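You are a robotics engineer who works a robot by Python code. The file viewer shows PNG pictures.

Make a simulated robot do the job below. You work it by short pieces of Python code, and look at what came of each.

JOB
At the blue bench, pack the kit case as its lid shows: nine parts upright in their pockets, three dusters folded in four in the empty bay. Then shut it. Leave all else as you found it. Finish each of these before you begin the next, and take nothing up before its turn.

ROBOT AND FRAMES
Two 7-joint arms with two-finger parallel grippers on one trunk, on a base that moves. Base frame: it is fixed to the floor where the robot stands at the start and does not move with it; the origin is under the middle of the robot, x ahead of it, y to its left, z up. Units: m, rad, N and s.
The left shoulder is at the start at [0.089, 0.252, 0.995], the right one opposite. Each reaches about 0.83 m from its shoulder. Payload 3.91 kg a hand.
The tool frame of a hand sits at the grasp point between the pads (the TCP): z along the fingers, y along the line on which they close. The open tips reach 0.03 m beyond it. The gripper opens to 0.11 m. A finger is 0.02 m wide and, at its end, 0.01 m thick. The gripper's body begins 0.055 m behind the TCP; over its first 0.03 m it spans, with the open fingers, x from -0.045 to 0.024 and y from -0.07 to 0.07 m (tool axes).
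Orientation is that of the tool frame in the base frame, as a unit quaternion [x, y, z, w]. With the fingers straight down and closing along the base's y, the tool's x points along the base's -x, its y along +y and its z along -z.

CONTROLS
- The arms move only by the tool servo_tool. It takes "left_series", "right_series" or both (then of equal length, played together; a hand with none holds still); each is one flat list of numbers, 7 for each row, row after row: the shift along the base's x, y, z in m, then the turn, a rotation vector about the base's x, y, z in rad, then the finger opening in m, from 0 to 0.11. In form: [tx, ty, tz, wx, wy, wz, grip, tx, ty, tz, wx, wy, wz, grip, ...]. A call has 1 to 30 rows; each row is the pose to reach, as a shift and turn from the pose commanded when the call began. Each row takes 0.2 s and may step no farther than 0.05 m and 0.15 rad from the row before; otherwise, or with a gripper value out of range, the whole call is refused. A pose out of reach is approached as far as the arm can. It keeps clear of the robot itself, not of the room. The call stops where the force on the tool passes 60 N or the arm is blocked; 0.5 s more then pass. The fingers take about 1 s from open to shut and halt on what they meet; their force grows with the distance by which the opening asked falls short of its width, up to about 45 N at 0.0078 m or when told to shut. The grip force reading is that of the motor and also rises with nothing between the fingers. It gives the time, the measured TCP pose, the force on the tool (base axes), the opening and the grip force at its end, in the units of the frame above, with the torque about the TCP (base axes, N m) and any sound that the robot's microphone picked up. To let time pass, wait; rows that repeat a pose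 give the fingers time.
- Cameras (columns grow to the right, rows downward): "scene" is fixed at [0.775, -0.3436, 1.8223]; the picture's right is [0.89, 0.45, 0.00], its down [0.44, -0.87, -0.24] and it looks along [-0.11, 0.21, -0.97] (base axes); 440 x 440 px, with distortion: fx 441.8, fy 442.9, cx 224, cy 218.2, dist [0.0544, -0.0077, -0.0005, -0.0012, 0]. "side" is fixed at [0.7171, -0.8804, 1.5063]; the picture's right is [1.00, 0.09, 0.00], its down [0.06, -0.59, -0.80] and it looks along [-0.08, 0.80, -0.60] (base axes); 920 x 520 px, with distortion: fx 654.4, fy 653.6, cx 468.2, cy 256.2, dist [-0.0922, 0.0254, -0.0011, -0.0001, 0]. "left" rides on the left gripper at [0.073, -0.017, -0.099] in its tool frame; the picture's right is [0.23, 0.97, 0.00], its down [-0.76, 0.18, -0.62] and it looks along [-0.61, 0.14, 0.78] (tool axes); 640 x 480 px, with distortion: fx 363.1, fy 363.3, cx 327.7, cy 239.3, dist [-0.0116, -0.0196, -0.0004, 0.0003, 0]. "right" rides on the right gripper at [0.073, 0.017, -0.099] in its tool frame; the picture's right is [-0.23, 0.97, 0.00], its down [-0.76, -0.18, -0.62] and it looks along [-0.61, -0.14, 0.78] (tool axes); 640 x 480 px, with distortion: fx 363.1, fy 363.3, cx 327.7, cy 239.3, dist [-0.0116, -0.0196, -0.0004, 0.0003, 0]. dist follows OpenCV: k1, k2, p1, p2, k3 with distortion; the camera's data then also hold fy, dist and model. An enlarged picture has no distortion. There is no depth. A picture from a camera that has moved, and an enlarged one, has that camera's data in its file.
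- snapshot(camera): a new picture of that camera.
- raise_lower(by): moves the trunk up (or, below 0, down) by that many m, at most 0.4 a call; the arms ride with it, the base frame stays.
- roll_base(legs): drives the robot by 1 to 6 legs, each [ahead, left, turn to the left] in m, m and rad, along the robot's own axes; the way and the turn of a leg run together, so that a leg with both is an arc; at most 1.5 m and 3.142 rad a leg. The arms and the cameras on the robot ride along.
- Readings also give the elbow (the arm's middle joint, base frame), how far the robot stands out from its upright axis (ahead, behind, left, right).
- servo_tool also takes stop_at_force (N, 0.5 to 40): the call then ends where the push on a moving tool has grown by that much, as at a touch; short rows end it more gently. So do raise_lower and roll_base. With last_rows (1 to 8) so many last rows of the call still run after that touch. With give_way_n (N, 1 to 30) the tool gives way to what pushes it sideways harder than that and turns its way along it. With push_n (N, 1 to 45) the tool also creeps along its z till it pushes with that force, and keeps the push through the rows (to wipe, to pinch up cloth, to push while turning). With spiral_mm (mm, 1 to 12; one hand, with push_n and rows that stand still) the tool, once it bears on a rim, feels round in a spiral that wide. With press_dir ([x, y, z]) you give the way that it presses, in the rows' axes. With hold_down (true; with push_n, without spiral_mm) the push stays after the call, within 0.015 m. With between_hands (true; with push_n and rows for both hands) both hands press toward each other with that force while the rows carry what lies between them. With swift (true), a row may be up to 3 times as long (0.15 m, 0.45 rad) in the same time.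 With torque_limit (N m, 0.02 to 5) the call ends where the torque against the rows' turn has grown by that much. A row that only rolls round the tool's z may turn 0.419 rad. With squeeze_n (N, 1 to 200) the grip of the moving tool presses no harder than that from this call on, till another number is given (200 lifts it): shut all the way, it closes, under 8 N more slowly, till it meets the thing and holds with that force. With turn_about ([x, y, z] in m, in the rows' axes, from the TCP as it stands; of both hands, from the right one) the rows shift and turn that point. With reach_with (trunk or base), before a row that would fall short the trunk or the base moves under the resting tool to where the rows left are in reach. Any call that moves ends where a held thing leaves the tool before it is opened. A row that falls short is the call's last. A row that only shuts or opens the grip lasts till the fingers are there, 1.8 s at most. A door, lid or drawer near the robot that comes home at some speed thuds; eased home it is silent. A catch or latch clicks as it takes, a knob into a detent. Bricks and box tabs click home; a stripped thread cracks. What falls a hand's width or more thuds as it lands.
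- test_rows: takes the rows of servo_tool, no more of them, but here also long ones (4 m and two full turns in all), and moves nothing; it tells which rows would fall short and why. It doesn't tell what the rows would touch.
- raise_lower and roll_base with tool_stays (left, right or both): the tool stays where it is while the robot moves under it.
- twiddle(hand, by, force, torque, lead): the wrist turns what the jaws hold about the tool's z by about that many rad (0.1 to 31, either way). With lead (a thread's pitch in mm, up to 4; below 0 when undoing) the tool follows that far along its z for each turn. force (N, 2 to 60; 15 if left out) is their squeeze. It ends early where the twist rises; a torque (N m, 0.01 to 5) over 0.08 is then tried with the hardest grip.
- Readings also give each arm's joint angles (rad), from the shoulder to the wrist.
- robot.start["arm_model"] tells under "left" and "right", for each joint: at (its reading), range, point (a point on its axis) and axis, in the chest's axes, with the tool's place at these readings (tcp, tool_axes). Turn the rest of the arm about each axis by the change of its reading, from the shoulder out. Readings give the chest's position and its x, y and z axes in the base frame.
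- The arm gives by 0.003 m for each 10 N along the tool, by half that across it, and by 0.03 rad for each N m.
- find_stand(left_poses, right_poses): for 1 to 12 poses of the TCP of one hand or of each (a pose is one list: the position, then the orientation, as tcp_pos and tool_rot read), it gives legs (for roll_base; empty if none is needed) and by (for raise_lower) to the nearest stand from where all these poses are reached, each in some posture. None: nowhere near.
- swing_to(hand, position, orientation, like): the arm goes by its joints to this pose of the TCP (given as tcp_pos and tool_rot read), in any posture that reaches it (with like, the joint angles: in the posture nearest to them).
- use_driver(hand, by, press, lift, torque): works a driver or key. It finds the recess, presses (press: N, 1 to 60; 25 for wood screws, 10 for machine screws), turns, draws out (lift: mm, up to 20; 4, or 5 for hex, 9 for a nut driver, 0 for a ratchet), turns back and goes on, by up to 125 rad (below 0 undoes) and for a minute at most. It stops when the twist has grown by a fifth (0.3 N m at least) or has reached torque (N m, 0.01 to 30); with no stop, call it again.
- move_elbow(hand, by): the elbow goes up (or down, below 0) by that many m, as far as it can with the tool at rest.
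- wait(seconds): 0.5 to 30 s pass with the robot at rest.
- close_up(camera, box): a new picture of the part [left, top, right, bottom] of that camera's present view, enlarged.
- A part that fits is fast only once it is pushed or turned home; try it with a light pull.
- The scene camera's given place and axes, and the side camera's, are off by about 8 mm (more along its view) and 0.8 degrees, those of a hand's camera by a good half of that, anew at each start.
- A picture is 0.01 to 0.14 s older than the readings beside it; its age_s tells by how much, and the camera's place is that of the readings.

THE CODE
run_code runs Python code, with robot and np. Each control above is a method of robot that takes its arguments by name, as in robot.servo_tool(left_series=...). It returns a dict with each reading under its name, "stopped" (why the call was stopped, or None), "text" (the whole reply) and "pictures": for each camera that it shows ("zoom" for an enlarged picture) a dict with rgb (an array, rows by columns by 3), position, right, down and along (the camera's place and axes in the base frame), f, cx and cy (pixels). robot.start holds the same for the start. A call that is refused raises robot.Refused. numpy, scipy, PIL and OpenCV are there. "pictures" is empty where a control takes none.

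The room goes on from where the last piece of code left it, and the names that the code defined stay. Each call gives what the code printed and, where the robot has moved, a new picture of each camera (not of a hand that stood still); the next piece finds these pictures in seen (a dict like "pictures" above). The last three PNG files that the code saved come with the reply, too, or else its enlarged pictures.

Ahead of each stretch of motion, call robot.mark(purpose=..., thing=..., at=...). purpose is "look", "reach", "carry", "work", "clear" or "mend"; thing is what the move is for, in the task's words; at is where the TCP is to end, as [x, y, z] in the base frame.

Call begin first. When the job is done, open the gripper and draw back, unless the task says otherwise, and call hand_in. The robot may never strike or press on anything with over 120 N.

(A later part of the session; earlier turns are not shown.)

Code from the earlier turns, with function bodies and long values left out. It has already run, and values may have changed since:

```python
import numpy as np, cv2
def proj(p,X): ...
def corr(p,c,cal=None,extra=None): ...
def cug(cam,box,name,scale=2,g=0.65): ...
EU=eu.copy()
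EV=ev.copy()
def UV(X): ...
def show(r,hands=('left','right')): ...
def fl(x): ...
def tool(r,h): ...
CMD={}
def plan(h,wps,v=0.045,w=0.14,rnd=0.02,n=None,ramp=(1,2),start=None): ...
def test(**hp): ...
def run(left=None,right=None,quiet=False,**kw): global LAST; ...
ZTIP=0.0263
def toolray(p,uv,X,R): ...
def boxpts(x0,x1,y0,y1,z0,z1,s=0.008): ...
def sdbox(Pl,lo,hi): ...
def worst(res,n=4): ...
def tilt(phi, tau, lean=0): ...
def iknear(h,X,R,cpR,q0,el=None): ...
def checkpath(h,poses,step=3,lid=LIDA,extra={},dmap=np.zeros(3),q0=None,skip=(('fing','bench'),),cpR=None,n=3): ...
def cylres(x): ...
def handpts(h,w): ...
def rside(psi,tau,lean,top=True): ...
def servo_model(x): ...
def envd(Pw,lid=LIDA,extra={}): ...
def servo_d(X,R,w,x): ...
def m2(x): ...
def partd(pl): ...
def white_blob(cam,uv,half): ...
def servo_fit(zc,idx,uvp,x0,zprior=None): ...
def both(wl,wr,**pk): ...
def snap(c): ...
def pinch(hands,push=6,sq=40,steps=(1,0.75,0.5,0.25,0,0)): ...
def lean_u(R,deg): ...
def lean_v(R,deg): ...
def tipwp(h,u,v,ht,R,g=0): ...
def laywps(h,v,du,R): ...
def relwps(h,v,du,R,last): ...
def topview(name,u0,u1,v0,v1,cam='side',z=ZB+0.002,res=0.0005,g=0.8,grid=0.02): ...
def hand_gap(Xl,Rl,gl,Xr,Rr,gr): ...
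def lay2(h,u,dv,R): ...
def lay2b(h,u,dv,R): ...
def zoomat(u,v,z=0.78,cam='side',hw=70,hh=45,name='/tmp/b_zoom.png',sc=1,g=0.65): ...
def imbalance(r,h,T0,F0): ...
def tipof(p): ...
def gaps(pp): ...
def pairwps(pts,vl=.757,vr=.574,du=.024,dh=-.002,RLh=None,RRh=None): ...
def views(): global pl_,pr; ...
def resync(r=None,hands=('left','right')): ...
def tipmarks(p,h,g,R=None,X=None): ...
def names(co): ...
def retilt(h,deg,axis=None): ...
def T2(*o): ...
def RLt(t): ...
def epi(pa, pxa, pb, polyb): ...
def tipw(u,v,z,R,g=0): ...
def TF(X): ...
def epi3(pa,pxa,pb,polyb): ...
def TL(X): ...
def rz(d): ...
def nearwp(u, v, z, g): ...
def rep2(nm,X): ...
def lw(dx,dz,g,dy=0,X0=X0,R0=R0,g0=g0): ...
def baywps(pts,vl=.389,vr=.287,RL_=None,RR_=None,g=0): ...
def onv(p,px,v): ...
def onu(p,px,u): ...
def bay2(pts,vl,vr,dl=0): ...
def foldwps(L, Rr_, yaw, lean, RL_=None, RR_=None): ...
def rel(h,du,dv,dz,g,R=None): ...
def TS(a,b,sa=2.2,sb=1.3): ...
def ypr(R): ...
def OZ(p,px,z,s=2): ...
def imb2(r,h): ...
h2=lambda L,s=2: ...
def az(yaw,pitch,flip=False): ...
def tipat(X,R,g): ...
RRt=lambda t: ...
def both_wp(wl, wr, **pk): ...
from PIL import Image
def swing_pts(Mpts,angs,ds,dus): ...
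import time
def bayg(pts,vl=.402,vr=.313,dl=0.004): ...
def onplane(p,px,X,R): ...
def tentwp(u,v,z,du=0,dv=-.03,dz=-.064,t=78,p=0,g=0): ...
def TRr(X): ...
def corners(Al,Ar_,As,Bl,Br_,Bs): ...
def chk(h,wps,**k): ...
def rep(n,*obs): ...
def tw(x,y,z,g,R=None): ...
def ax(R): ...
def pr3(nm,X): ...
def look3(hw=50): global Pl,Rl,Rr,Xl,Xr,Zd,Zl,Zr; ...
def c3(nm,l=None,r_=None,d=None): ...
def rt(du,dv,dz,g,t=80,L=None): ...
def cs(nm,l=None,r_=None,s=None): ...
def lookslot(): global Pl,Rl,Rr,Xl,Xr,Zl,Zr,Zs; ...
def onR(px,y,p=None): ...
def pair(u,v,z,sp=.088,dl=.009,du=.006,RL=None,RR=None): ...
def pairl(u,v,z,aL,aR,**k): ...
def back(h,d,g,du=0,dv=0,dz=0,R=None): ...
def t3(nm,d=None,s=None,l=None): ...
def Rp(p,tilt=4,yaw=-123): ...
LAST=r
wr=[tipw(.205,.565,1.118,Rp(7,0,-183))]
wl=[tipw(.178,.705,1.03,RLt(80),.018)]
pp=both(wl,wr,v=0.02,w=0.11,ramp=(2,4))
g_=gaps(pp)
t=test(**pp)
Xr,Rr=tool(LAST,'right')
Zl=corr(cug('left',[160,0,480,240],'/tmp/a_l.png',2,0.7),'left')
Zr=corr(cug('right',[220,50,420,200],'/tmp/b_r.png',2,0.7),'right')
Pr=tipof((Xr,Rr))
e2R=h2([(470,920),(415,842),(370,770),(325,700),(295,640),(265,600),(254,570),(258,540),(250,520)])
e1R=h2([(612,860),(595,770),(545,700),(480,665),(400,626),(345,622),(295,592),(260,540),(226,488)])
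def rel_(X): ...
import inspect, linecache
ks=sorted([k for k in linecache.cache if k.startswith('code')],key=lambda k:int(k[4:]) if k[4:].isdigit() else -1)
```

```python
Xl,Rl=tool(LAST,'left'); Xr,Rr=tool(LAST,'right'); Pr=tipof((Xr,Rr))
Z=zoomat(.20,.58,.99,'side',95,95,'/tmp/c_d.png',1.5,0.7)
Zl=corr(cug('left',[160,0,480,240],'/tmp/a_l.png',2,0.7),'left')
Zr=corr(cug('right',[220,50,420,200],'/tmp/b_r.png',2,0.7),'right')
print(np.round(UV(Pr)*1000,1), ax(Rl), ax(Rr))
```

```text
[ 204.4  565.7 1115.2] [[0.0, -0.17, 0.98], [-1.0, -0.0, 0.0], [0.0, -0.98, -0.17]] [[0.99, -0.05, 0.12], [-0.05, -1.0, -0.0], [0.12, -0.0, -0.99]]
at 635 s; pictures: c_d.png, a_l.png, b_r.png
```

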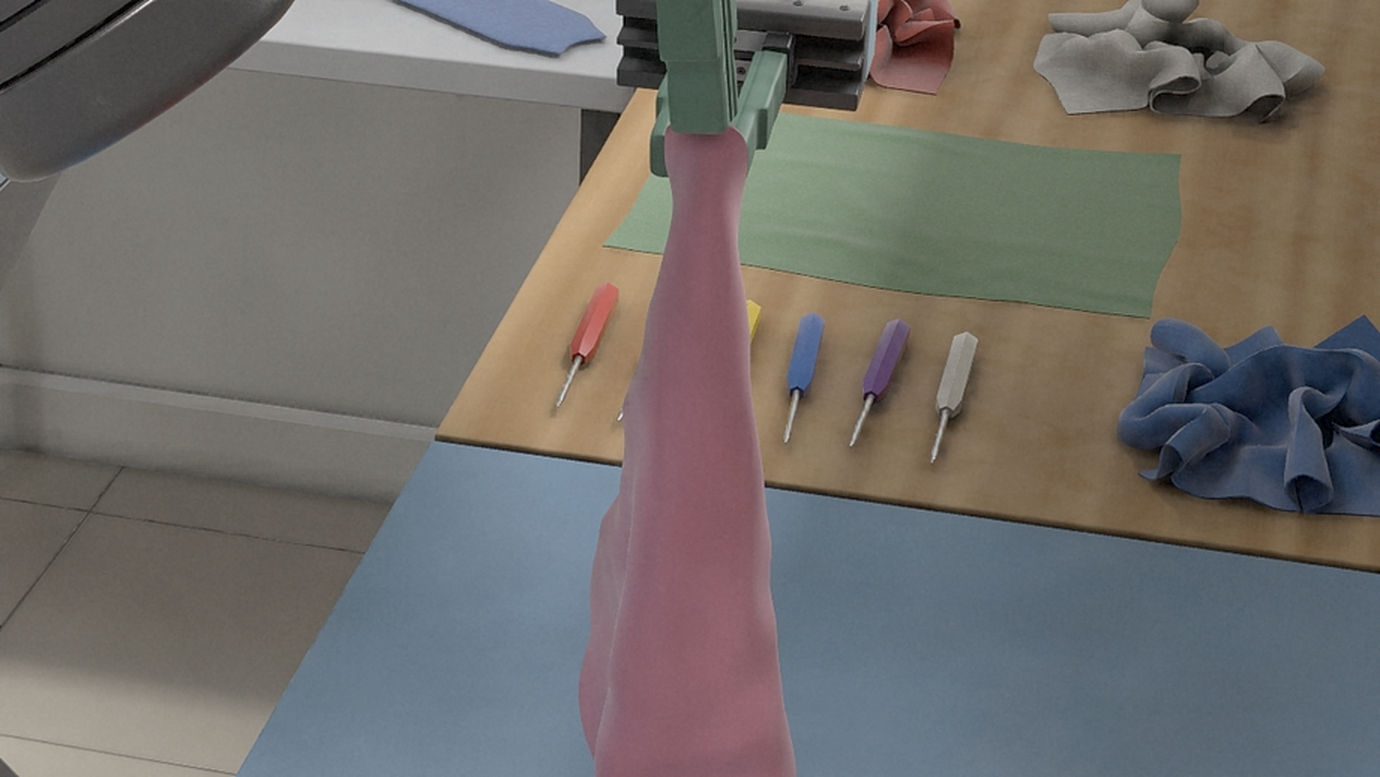

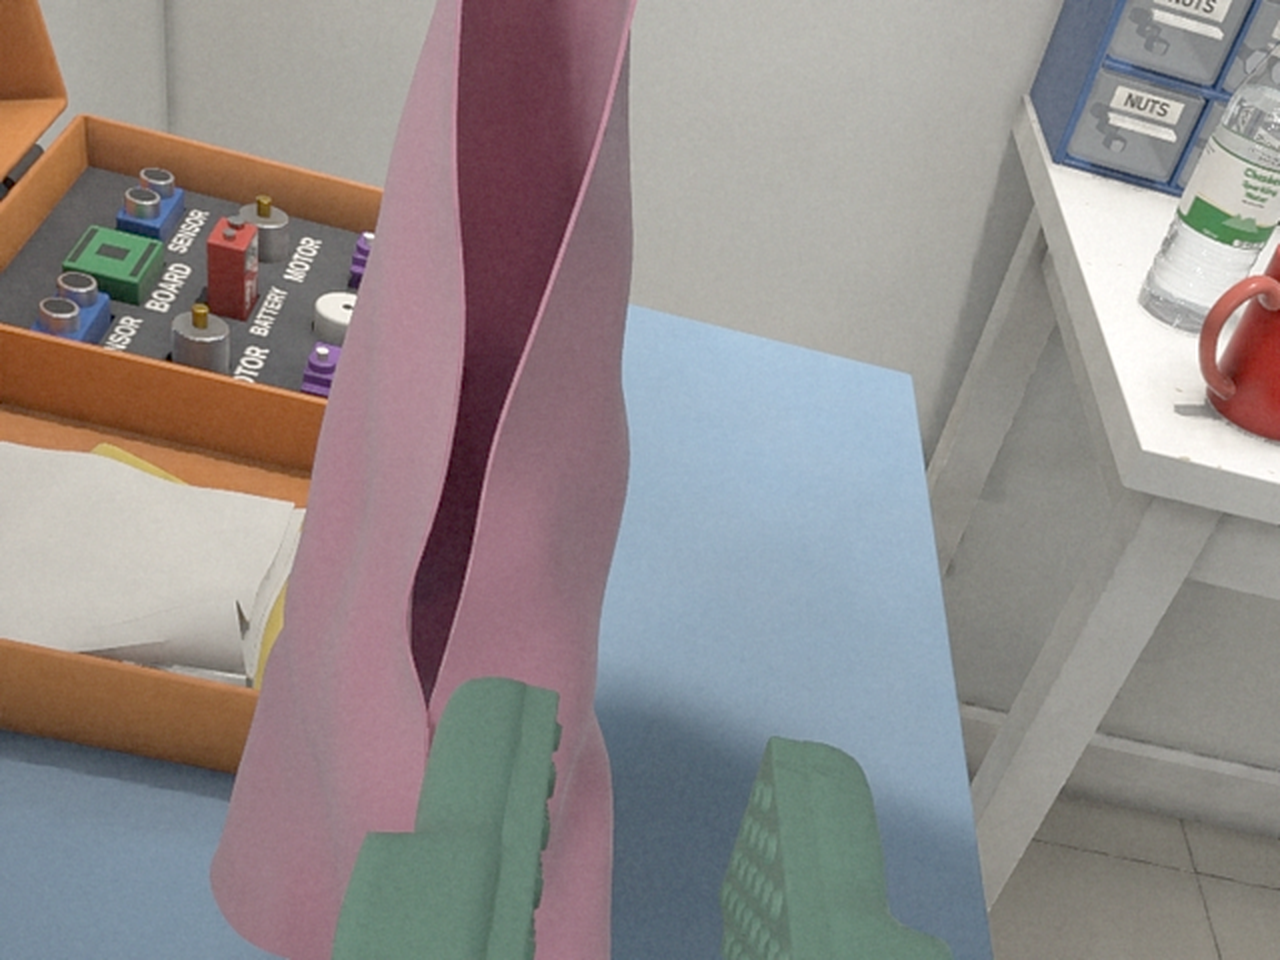

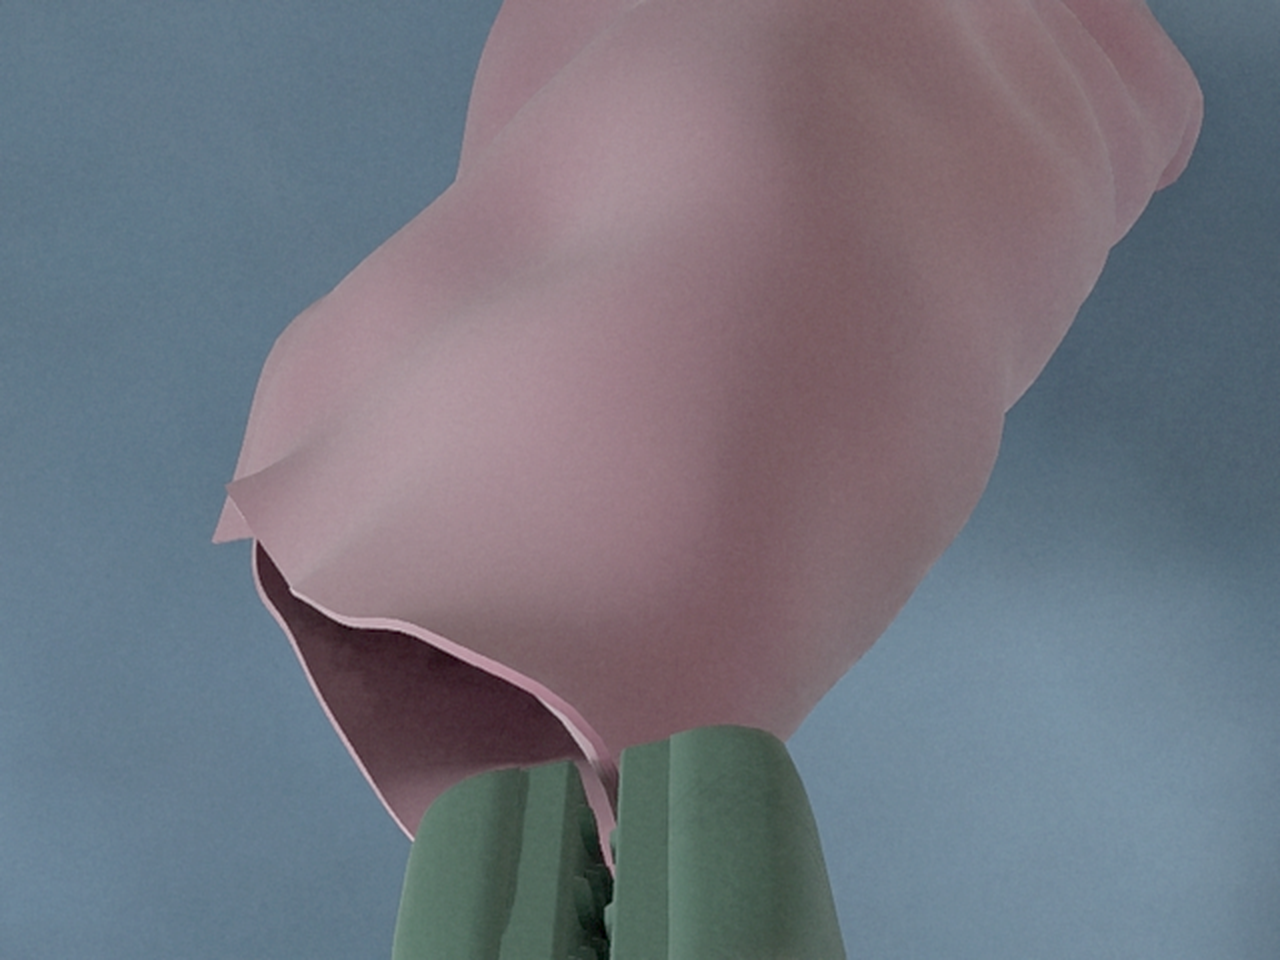

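```python
Zl2=corr(cug('left',[180,130,380,330],'/tmp/a_l.png',1.5,0.7),'left')
Zs=zoomat(.20,.60,.97,'scene',42,42,'/tmp/c_s.png',2,0.7)
Zr2=corr(cug('right',[235,110,295,170],'/tmp/b_r.png',2,0.7),'right')
print(Zl2['rgb'].shape,Zr2['rgb'].shape, np.round(UV(Zl2['position'])*1000), np.round(UV(Zs['position'])*1000))
```

```text
(480, 640, 3) (480, 640, 3) [ 194.  812. 1128.] [ 336.  200. 1831.]
at 635 s; pictures: a_l.png, c_s.png, b_r.png
```

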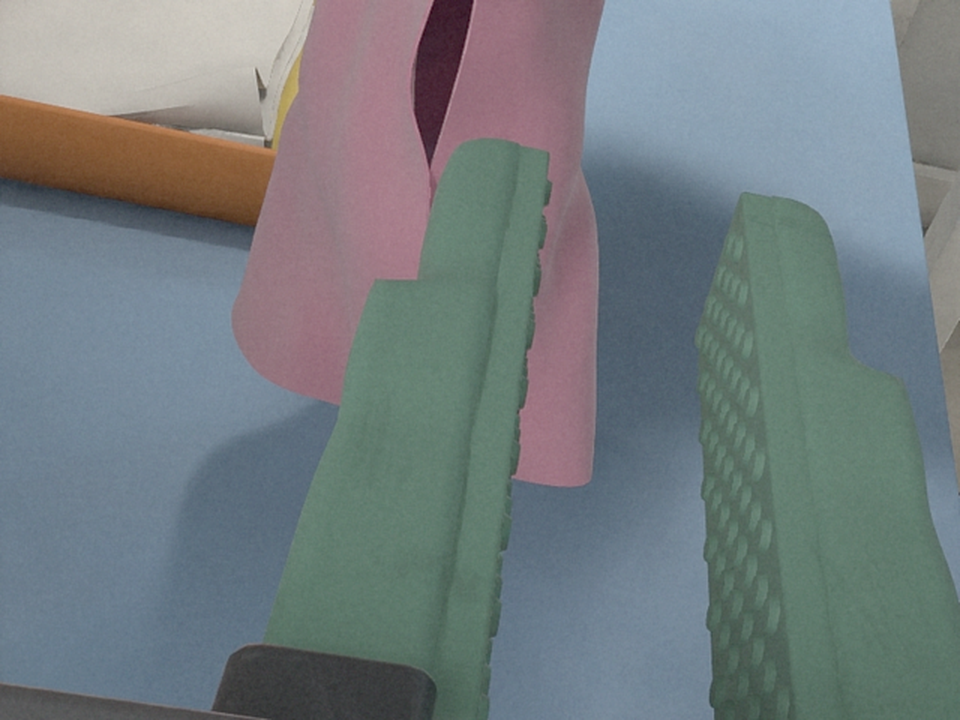

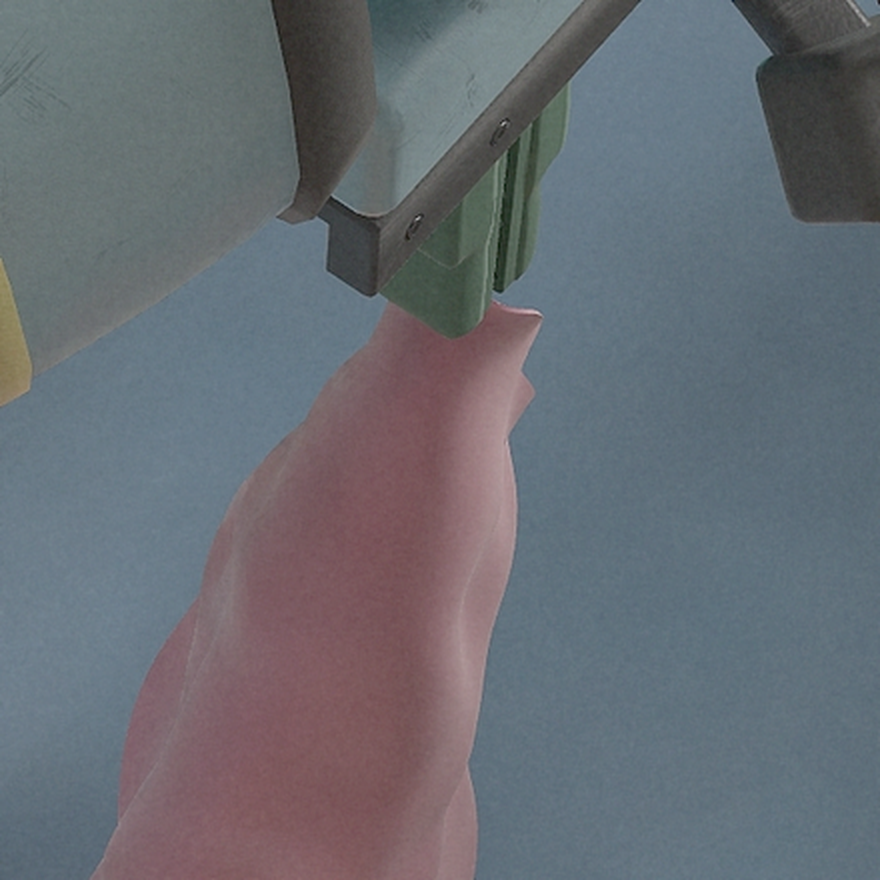

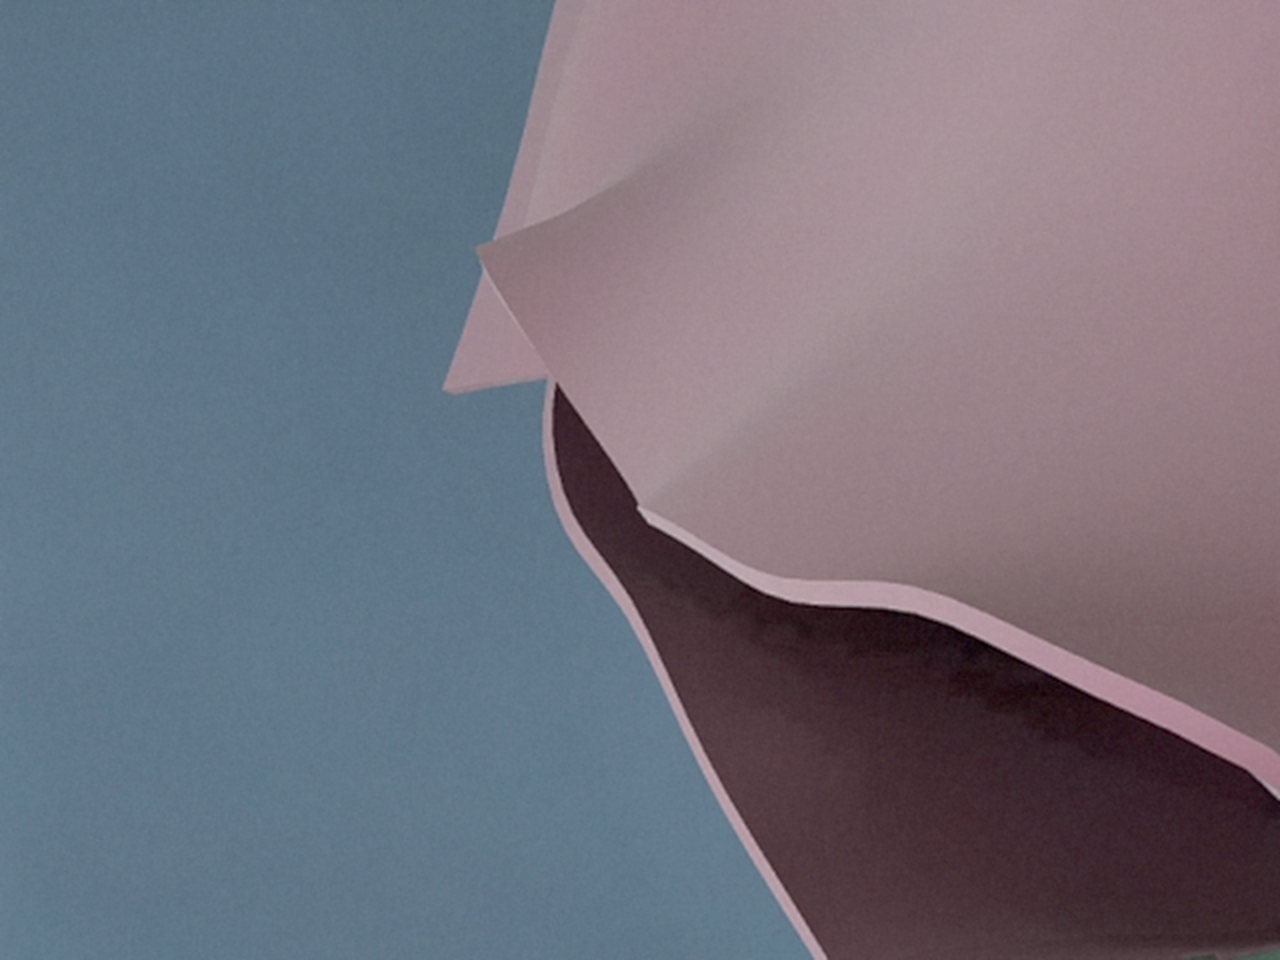

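```python
P0=UV(Pr)
wl=[tipw(.186,.66,1.044,RLt(75),.019),tipw(P0[0]-.0145,P0[1]+.047,P0[2]-.066,RLt(72),.019)]
pl=plan('left',wl,v=0.022,w=0.1,ramp=(1,3))
print(len(pl),[int(1000*hand_gap(*p,*CMD['right'])[0]) for p in pl]); t=test(left=pl); print(t); assert 'every row' in t
checkpath('left',pl,step=5)
robot.mark(purpose='reach',thing="middle of the pink duster's edge",at=fl(tipw(.2,.60,1.008,RLt(70))[0]))
r=run(left=pl)
Xl,Rl=tool(LAST,'left'); Xr,Rr=tool(LAST,'right'); Pr=tipof((Xr,Rr)); Pl=tipof((Xl,Rl))
Zl=corr(cug('left',[190,20,450,215],'/tmp/a_l.png',2,0.7),'left')
Zr=corr(cug('right',[180,70,380,220],'/tmp/b_r.png',2,0.7),'right')
```

```text
7 [138, 121, 104, 89, 77, 70, 67]
every row is in reach
0 [ 180.  720. 1039.] e0.000 m0.36 el [0.01 1.16 1.05] [('wrist-shelf', 100), ('body-shelf', 109), ('cam-shelf', 121)]
5 [ 190.  643. 1057.] e0.000 m0.41 el [0.07 1.11 1.09] [('wrist-shelf', 97), ('fore-shelf', 99), ('body-shelf', 137)]
6 [ 190.  638. 1057.] e0.000 m0.42 el [0.08 1.1  1.1 ] [('fore-shelf', 98), ('wrist-shelf', 98), ('body-shelf', 140)]
t=637.0 stopped=None
  left uvz [ 190.1  637.8 1057.4] ypr [ 90.4 -72.3   0.5] w 0.0196 gf 0.1 F [-2.2, 0.1, 1.4] q [ 2.09  0.81 -1.5   2.09 -0.9   0.47 -0.68] el [0.08 1.1  1.09]
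   > left joints allow a turn about the tool's z of: [2.618, -5.411]
at 637 s; pictures: scene, left, side, a_l.png, b_r.png
```

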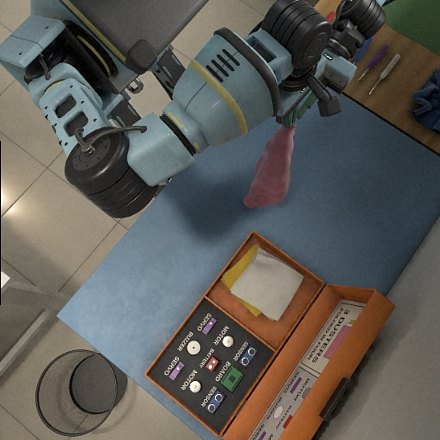

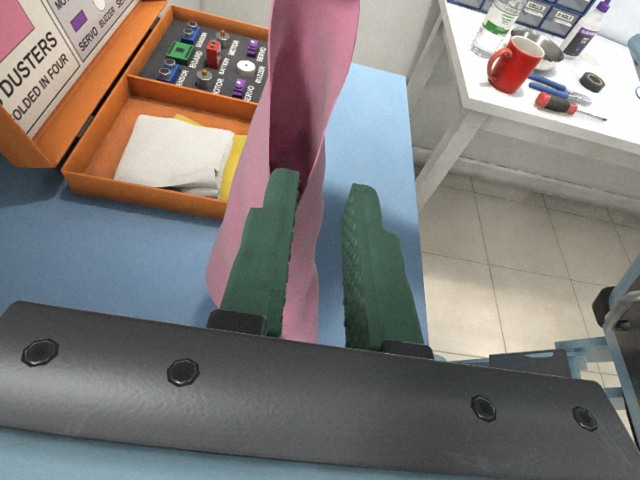

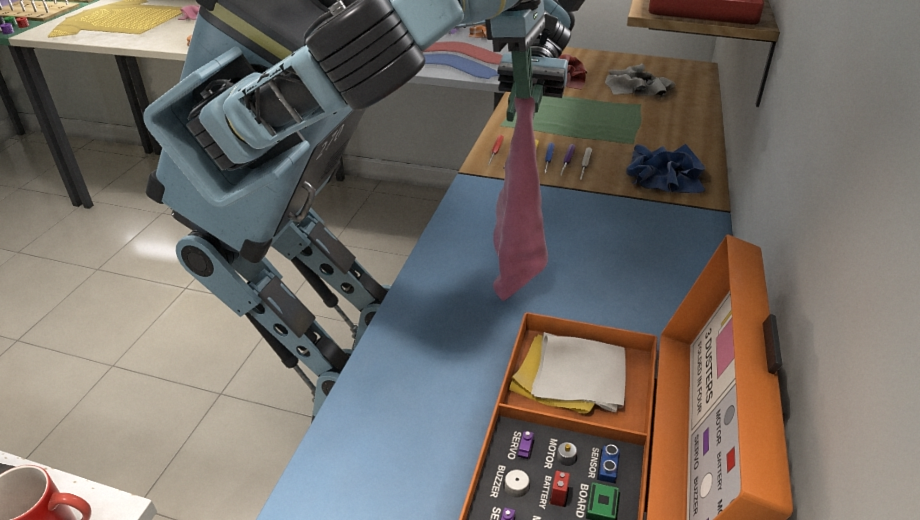

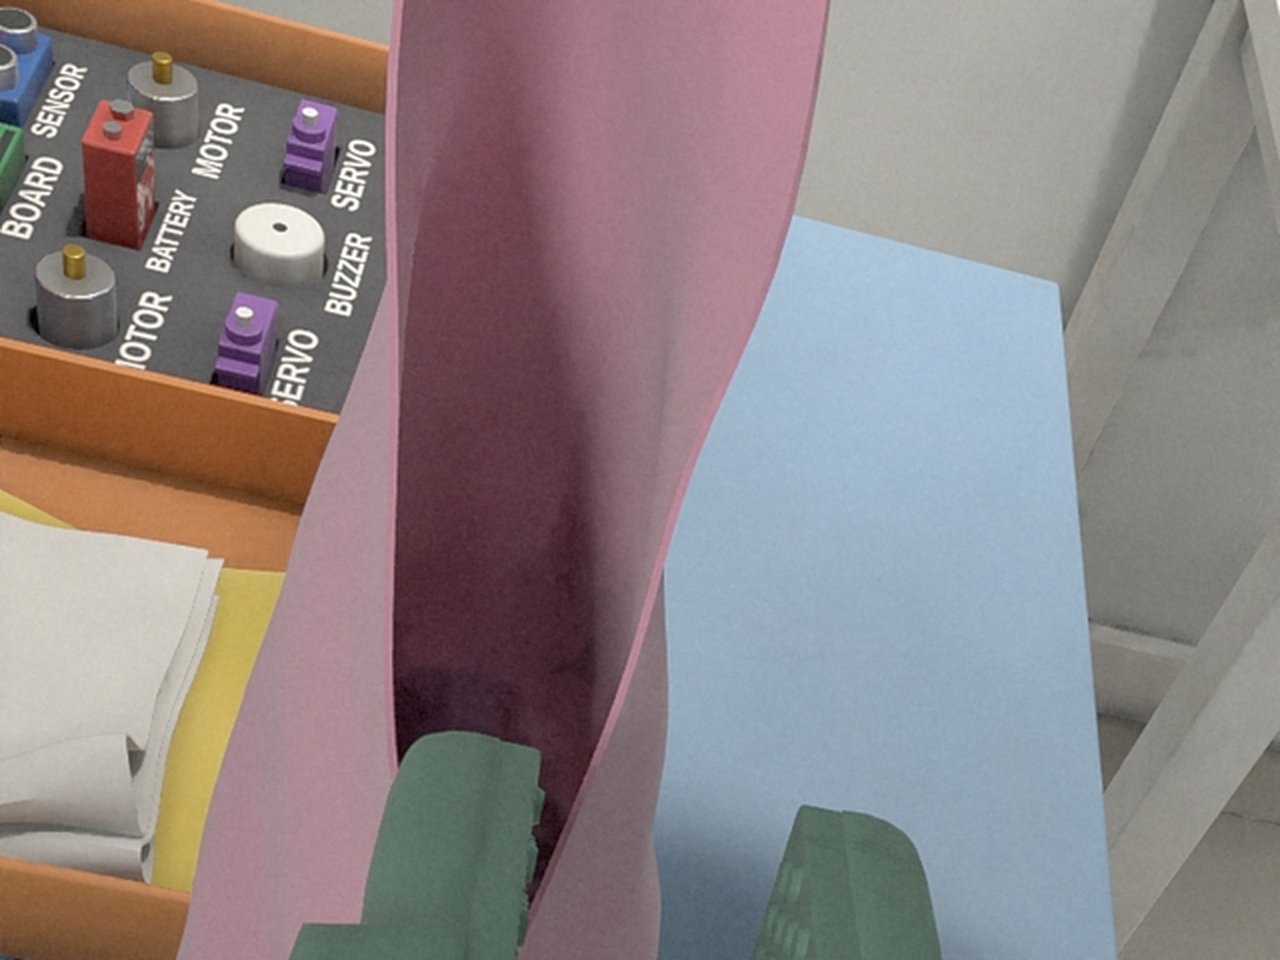

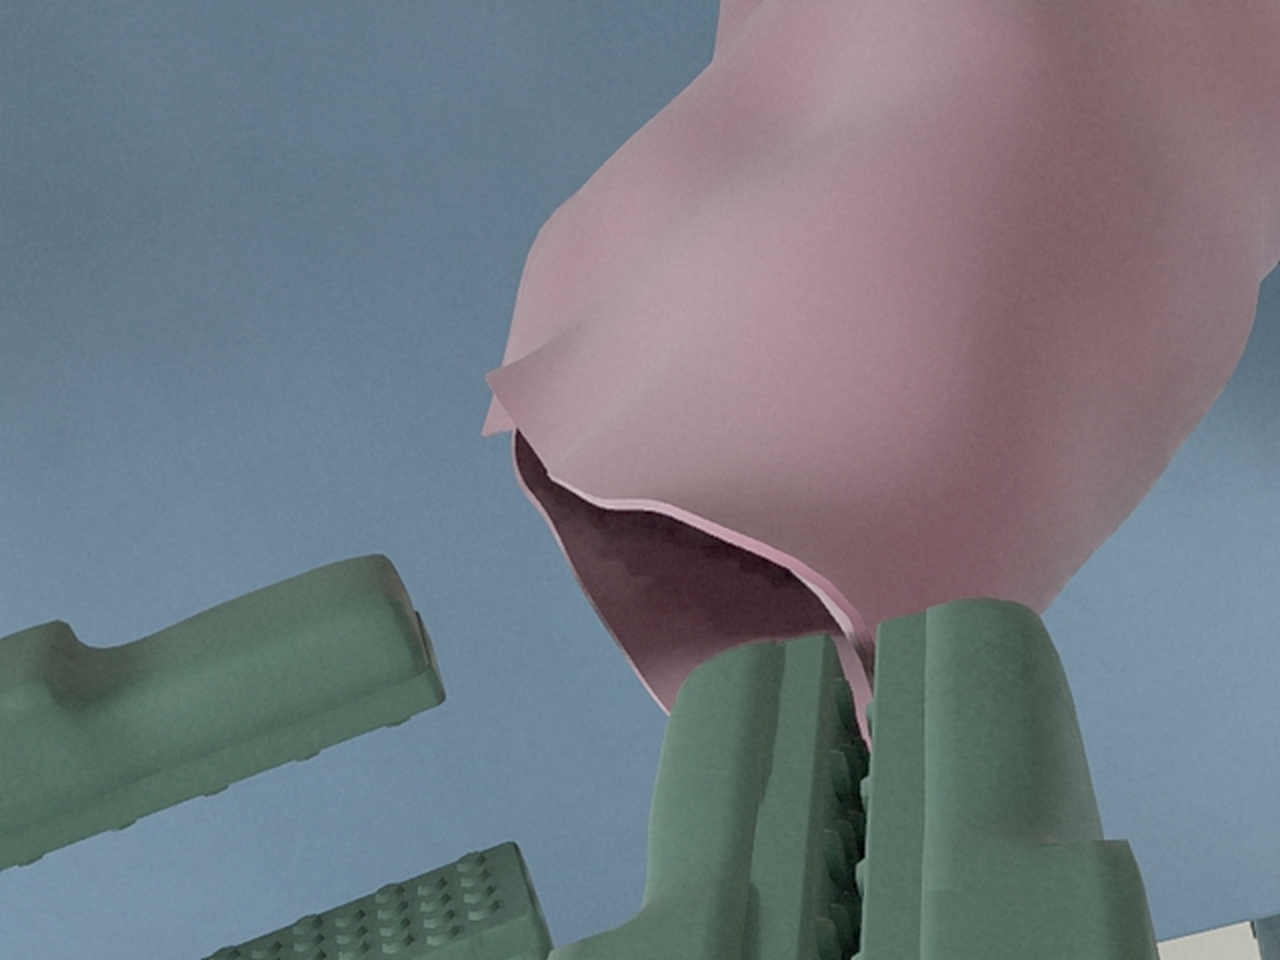

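```python
# check of right camera against left finger: inner top corner of far finger tip
for y in (-.0098,.0098):
    for x in (.009,-.009):
        print(x,y,np.round(proj(Zr,[Xl+Rl.apply([x,y,ZTIP])])[0]*2),np.round(proj(Zl,[Xl+Rl.apply([x,y,ZTIP])])[0]*2))
e2R=h2([(670,714),(635,668),(595,612),(560,545),(535,500),(518,472),(514,445),(517,430)])
e1R=h2([(870,700),(848,625),(795,565),(730,535),(660,505),(600,500),(550,472),(517,425),(487,377)])
for p in h2([(755,300),(710,420),(680,500),(650,600),(610,720),(570,830),(535,910)]):
    X=epi3(Zl,p,Zr,e2R); print('E2',rel_(X),round(1000*np.linalg.norm(X-Pr)),TL(X),np.round(proj(Zr,[X])[0]*2))
for p in h2([(394,100),(392,270),(397,400),(392,600),(392,750)]):
    X=epi3(Zl,p,Zr,e1R); print('E1',rel_(X),round(1000*np.linalg.norm(X-Pr)),TL(X),np.round(proj(Zr,[X])[0]*2))
```

```text
0.009 -0.0098 [466. 663.] [551. 775.]
-0.009 -0.0098 [451. 610.] [512. 960.]
0.009 0.0098 [546. 857.] [794. 824.]
-0.009 0.0098 [527. 793.] [ 738. 1002.]
E2 [ -8.  21. -31.] 38 [41.7 -5.7 40.3] [689. 766.]
E2 [ -9.  23. -39.] 46 [33.  -4.9 40.7] [680. 739.]
E2 [-10.  25. -45.] 52 [26.8 -4.3 41. ] [673. 722.]
E2 [-10.  27. -53.] 60 [18.6 -4.2 40.7] [656. 696.]
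E2 [ -9.  31. -63.] 71 [ 7.7 -5.2 39.8] [625. 654.]
E2 [ -8.  36. -73.] 81 [-3.  -6.5 38.9] [595. 613.]
E2 [ -6.  39. -81.] 90 [-11.8  -8.1  38.6] [576. 575.]
E1 [ 15.  18. -23.] 33 [ 49.9 -29.1  40.9] [605. 500.]
E1 [ 14.  22. -33.] 42 [ 39.1 -27.8  40.1] [581. 489.]
E1 [ 12.  24. -42.] 50 [ 30.1 -26.2  39.9] [572. 484.]
E1 [ 10.  30. -56.] 64 [ 14.6 -24.5  39. ] [547. 468.]
E1 [  9.  34. -69.] 77 [  1.2 -22.8  39. ] [538. 456.]
at 637 s; pictures: none, as the robot has not moved
```

```python
from scipy.optimize import least_squares
feat=[([.010,-.0098,ZTIP],(445,700)),([-.010,.0098,ZTIP],(515,843))]
def res(d):
    q=dict(Zr); q['position']=np.array(Zr['position'])+d
    return np.concatenate([(proj(q,[Xl+Rl.apply(a)])[0]*2-np.array(b)) for a,b in feat]+[d*1000])
d=least_squares(res,np.zeros(3)).x; print(np.round([d@EU,d@EV,d[2]],4),np.round(res(d)))
Zq=dict(Zr); Zq['position']=np.array(Zr['position'])+d; Pq=Pr+d
for p in h2([(755,300),(710,420),(680,500),(650,600),(610,720),(570,830),(535,910)]):
    X=epi3(Zl,p,Zq,e2R); print('E2',np.round((UV(X)-UV(Pq))*1000),round(1000*np.linalg.norm(X-Pq)),TL(X),np.round(proj(Zq,[X])[0]*2))
for p in h2([(394,100),(392,270),(397,400),(392,600),(392,750)]):
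    X=epi3(Zl,p,Zq,e1R); print('E1',np.round((UV(X)-UV(Pq))*1000),round(1000*np.linalg.norm(X-Pq)),TL(X),np.round(proj(Zq,[X])[0]*2))
```

```text
[ 0.0006 -0.     -0.0082] [  3.  10.  -4. -12.   1.  -0.  -8.]
E2 [ -8.  19. -24.] 32 [40.6 -7.  42.6] [697. 788.]
E2 [ -9.  21. -33.] 40 [31.7 -6.2 43.1] [688. 759.]
E2 [ -9.  23. -39.] 46 [25.4 -5.6 43.3] [681. 740.]
E2 [-10.  25. -47.] 54 [17.1 -4.5 43.6] [673. 720.]
E2 [-10.  29. -57.] 65 [ 6.1 -5.  42.9] [644. 680.]
E2 [ -8.  33. -67.] 75 [-4.9 -6.3 41.9] [612. 636.]
E2 [ -7.  37. -75.] 84 [-13.6  -7.9  41.3] [588. 598.]
E1 [ 15.  12. -18.] 26 [ 48.7 -29.7  46.7] [663. 506.]
E1 [ 14.  17. -27.] 35 [ 37.8 -28.2  44.9] [623. 501.]
E1 [ 12.  21. -36.] 43 [ 28.7 -26.5  44. ] [604. 500.]
E1 [ 10.  27. -51.] 58 [ 12.9 -24.8  42.7] [571. 484.]
E1 [  8.  32. -63.] 71 [ -0.5 -22.9  42. ] [553. 473.]
at 637 s; pictures: none, as the robot has not moved
```

```python
Zd=zoomat(.20,.59,1.08,'side',36,36,'/tmp/c_d.png',1.5,0.7)
im=Image.open('/tmp/c_d.png').convert('RGB'); from PIL import ImageDraw; dr=ImageDraw.Draw(im)
def mk(dr,P,X,s,col):
    q=proj(P,[X])[0]*s; dr.ellipse([q[0]-3,q[1]-3,q[0]+3,q[1]+3],outline=col); return np.round(q)
for x in (-.01,.01):
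    for y in (.0007,.0107): print('R',x,y,mk(dr,Zd,Xr+Rr.apply([x,y,ZTIP]),1.5,'red'))
    for y in (.0098,.0198): print('L',x,y,mk(dr,Zd,Xl+Rl.apply([x,y,ZTIP]),1.5,'yellow'))
im.save('/tmp/c_d.png')
Zr3=corr(cug('right',[150,140,290,245],'/tmp/b_r.png',2,0.7),'right')
im=Image.open('/tmp/b_r.png').convert('RGB'); dr=ImageDraw.Draw(im)
for x in (-.01,.01):
    for y in (.0098,.0198,-.0098,-.0198): print('L',x,y,mk(dr,Zr3,Xl+Rl.apply([x,y,ZTIP]),2,'yellow'))
im.save('/tmp/b_r.png')
```

```text
R -0.01 0.0007 [624. 226.]
R -0.01 0.0107 [605. 254.]
L -0.01 0.0098 [582. 554.]
L -0.01 0.0198 [518. 546.]
R 0.01 0.0007 [763. 227.]
R 0.01 0.0107 [745. 255.]
L 0.01 0.0098 [579. 454.]
L 0.01 0.0198 [513. 446.]
L -0.01 0.0098 [1022.  488.]
L -0.01 0.0198 [1073.  613.]
L -0.01 -0.0098 [914. 228.]
L -0.01 -0.0198 [855.  87.]
L 0.01 0.0098 [1052.  590.]
L 0.01 0.0198 [1107.  722.]
L 0.01 -0.0098 [937. 313.]
L 0.01 -0.0198 [874. 160.]
at 637 s; pictures: c_d.png, b_r.png
```

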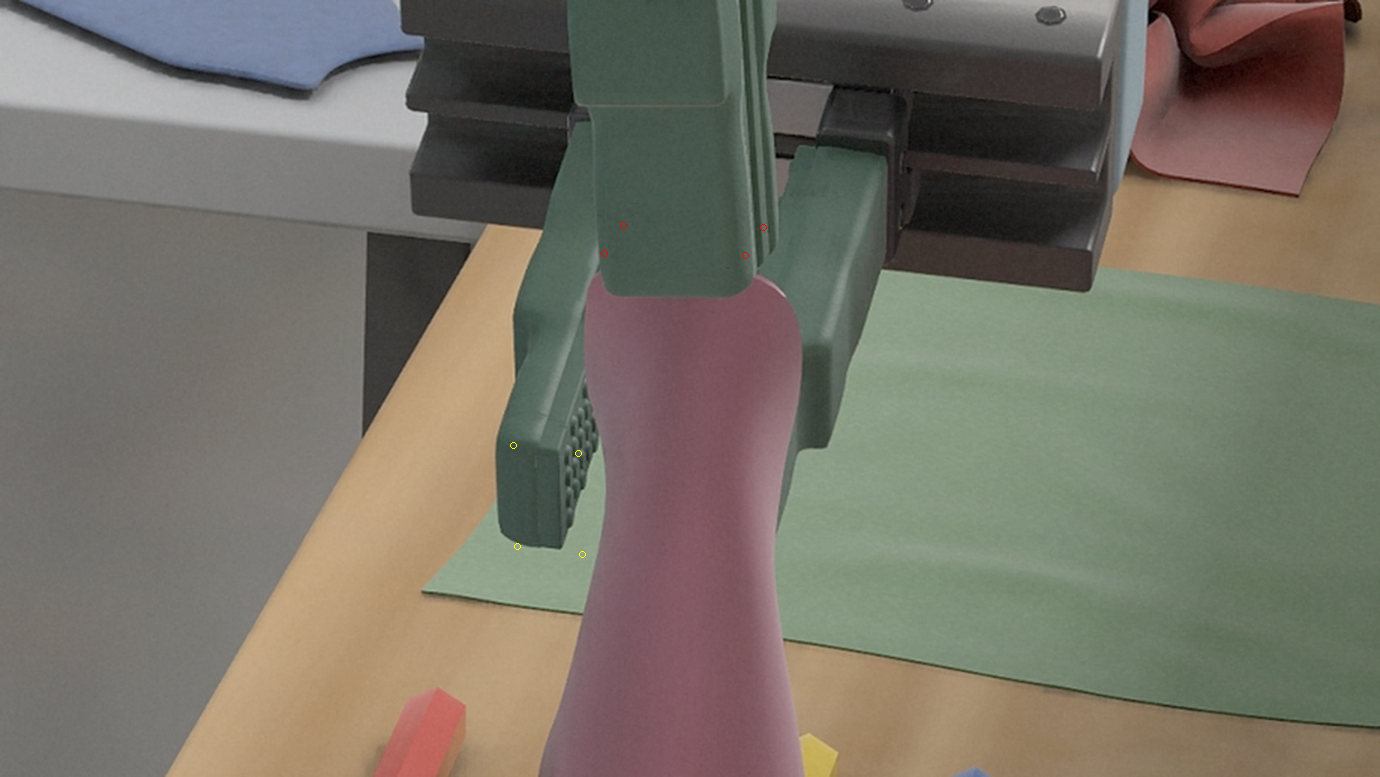

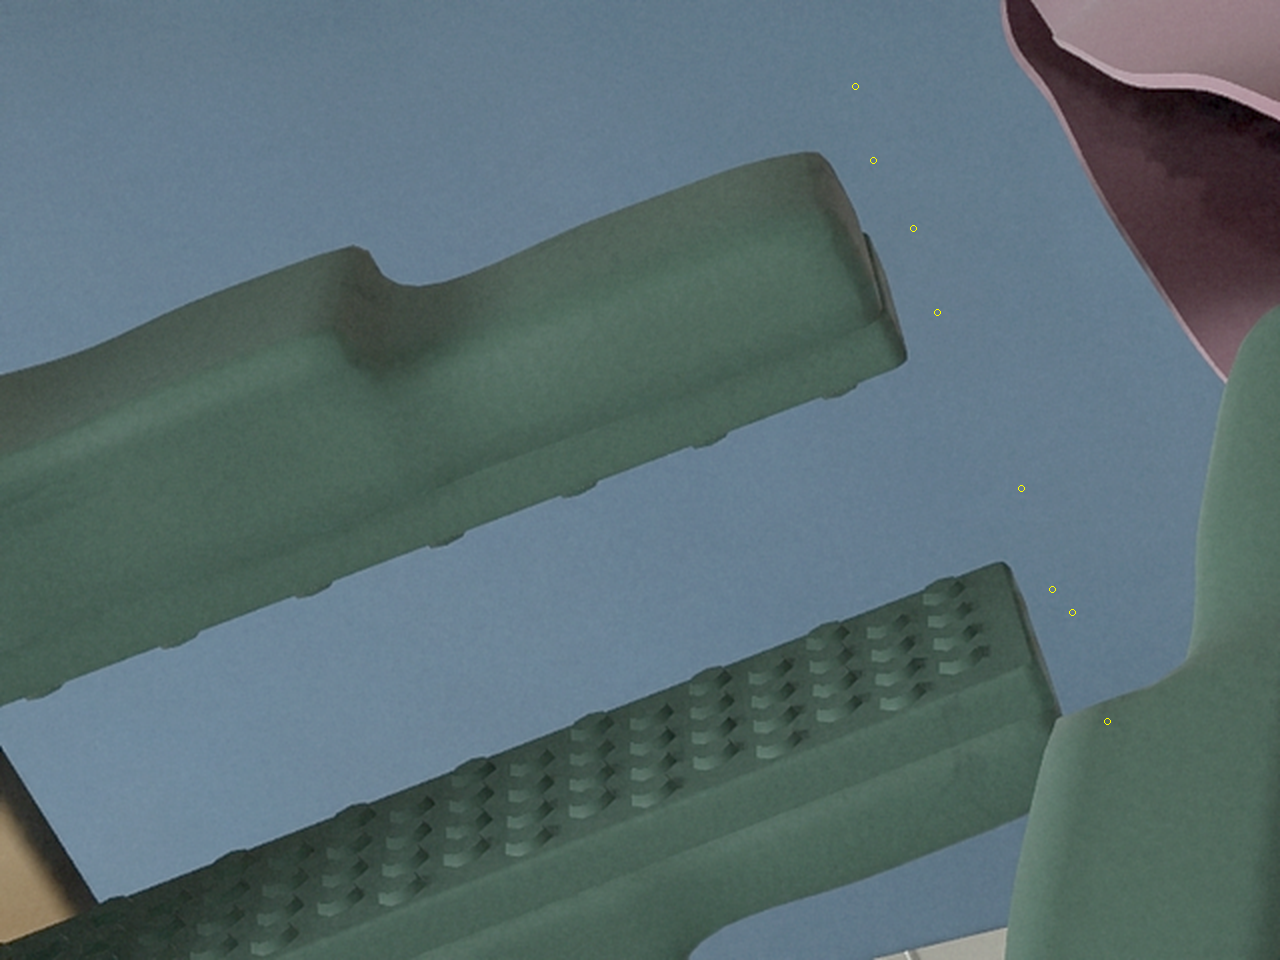

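```python
wl=[tipw(.1915,.5885,1.0405,RLt(72),.019),tipw(.1945,.5985,1.0045,RLt(70),.019)]
pl=plan('left',wl,v=0.009,w=0.1,rnd=0.008,ramp=(1,2))
print(len(pl),[int(1000*hand_gap(*p,*CMD['right'])[0]) for p in pl]); t=test(left=pl); print(t); assert 'every row' in t
r=run(left=pl); time.sleep(1)
Xl,Rl=tool(LAST,'left'); Xr,Rr=tool(LAST,'right'); Pr=tipof((Xr,Rr)); Pl=tipof((Xl,Rl))
Zl=corr(cug('left',[190,60,450,255],'/tmp/a_l.png',2,0.7),'left')
Zr=corr(cug('right',[200,80,360,200],'/tmp/b_r.png',2,0.7),'right')
```

```text
8 [66, 66, 67, 69, 75, 80, 84, 87]
every row is in reach
t=639.0 stopped=None
  left uvz [ 194.9  623.5 1013.7] ypr [ 89.7 -70.   -0. ] w 0.0196 gf 0.1 F [-1.9, 0.3, 1.8] q [ 2.05  0.76 -1.57  2.06 -0.98  0.43 -0.68] el [0.09 1.09 1.08]
   > left joints allow a turn about the tool's z of: [2.443, -5.585]
at 640 s; pictures: scene, left, side, a_l.png, b_r.png
```

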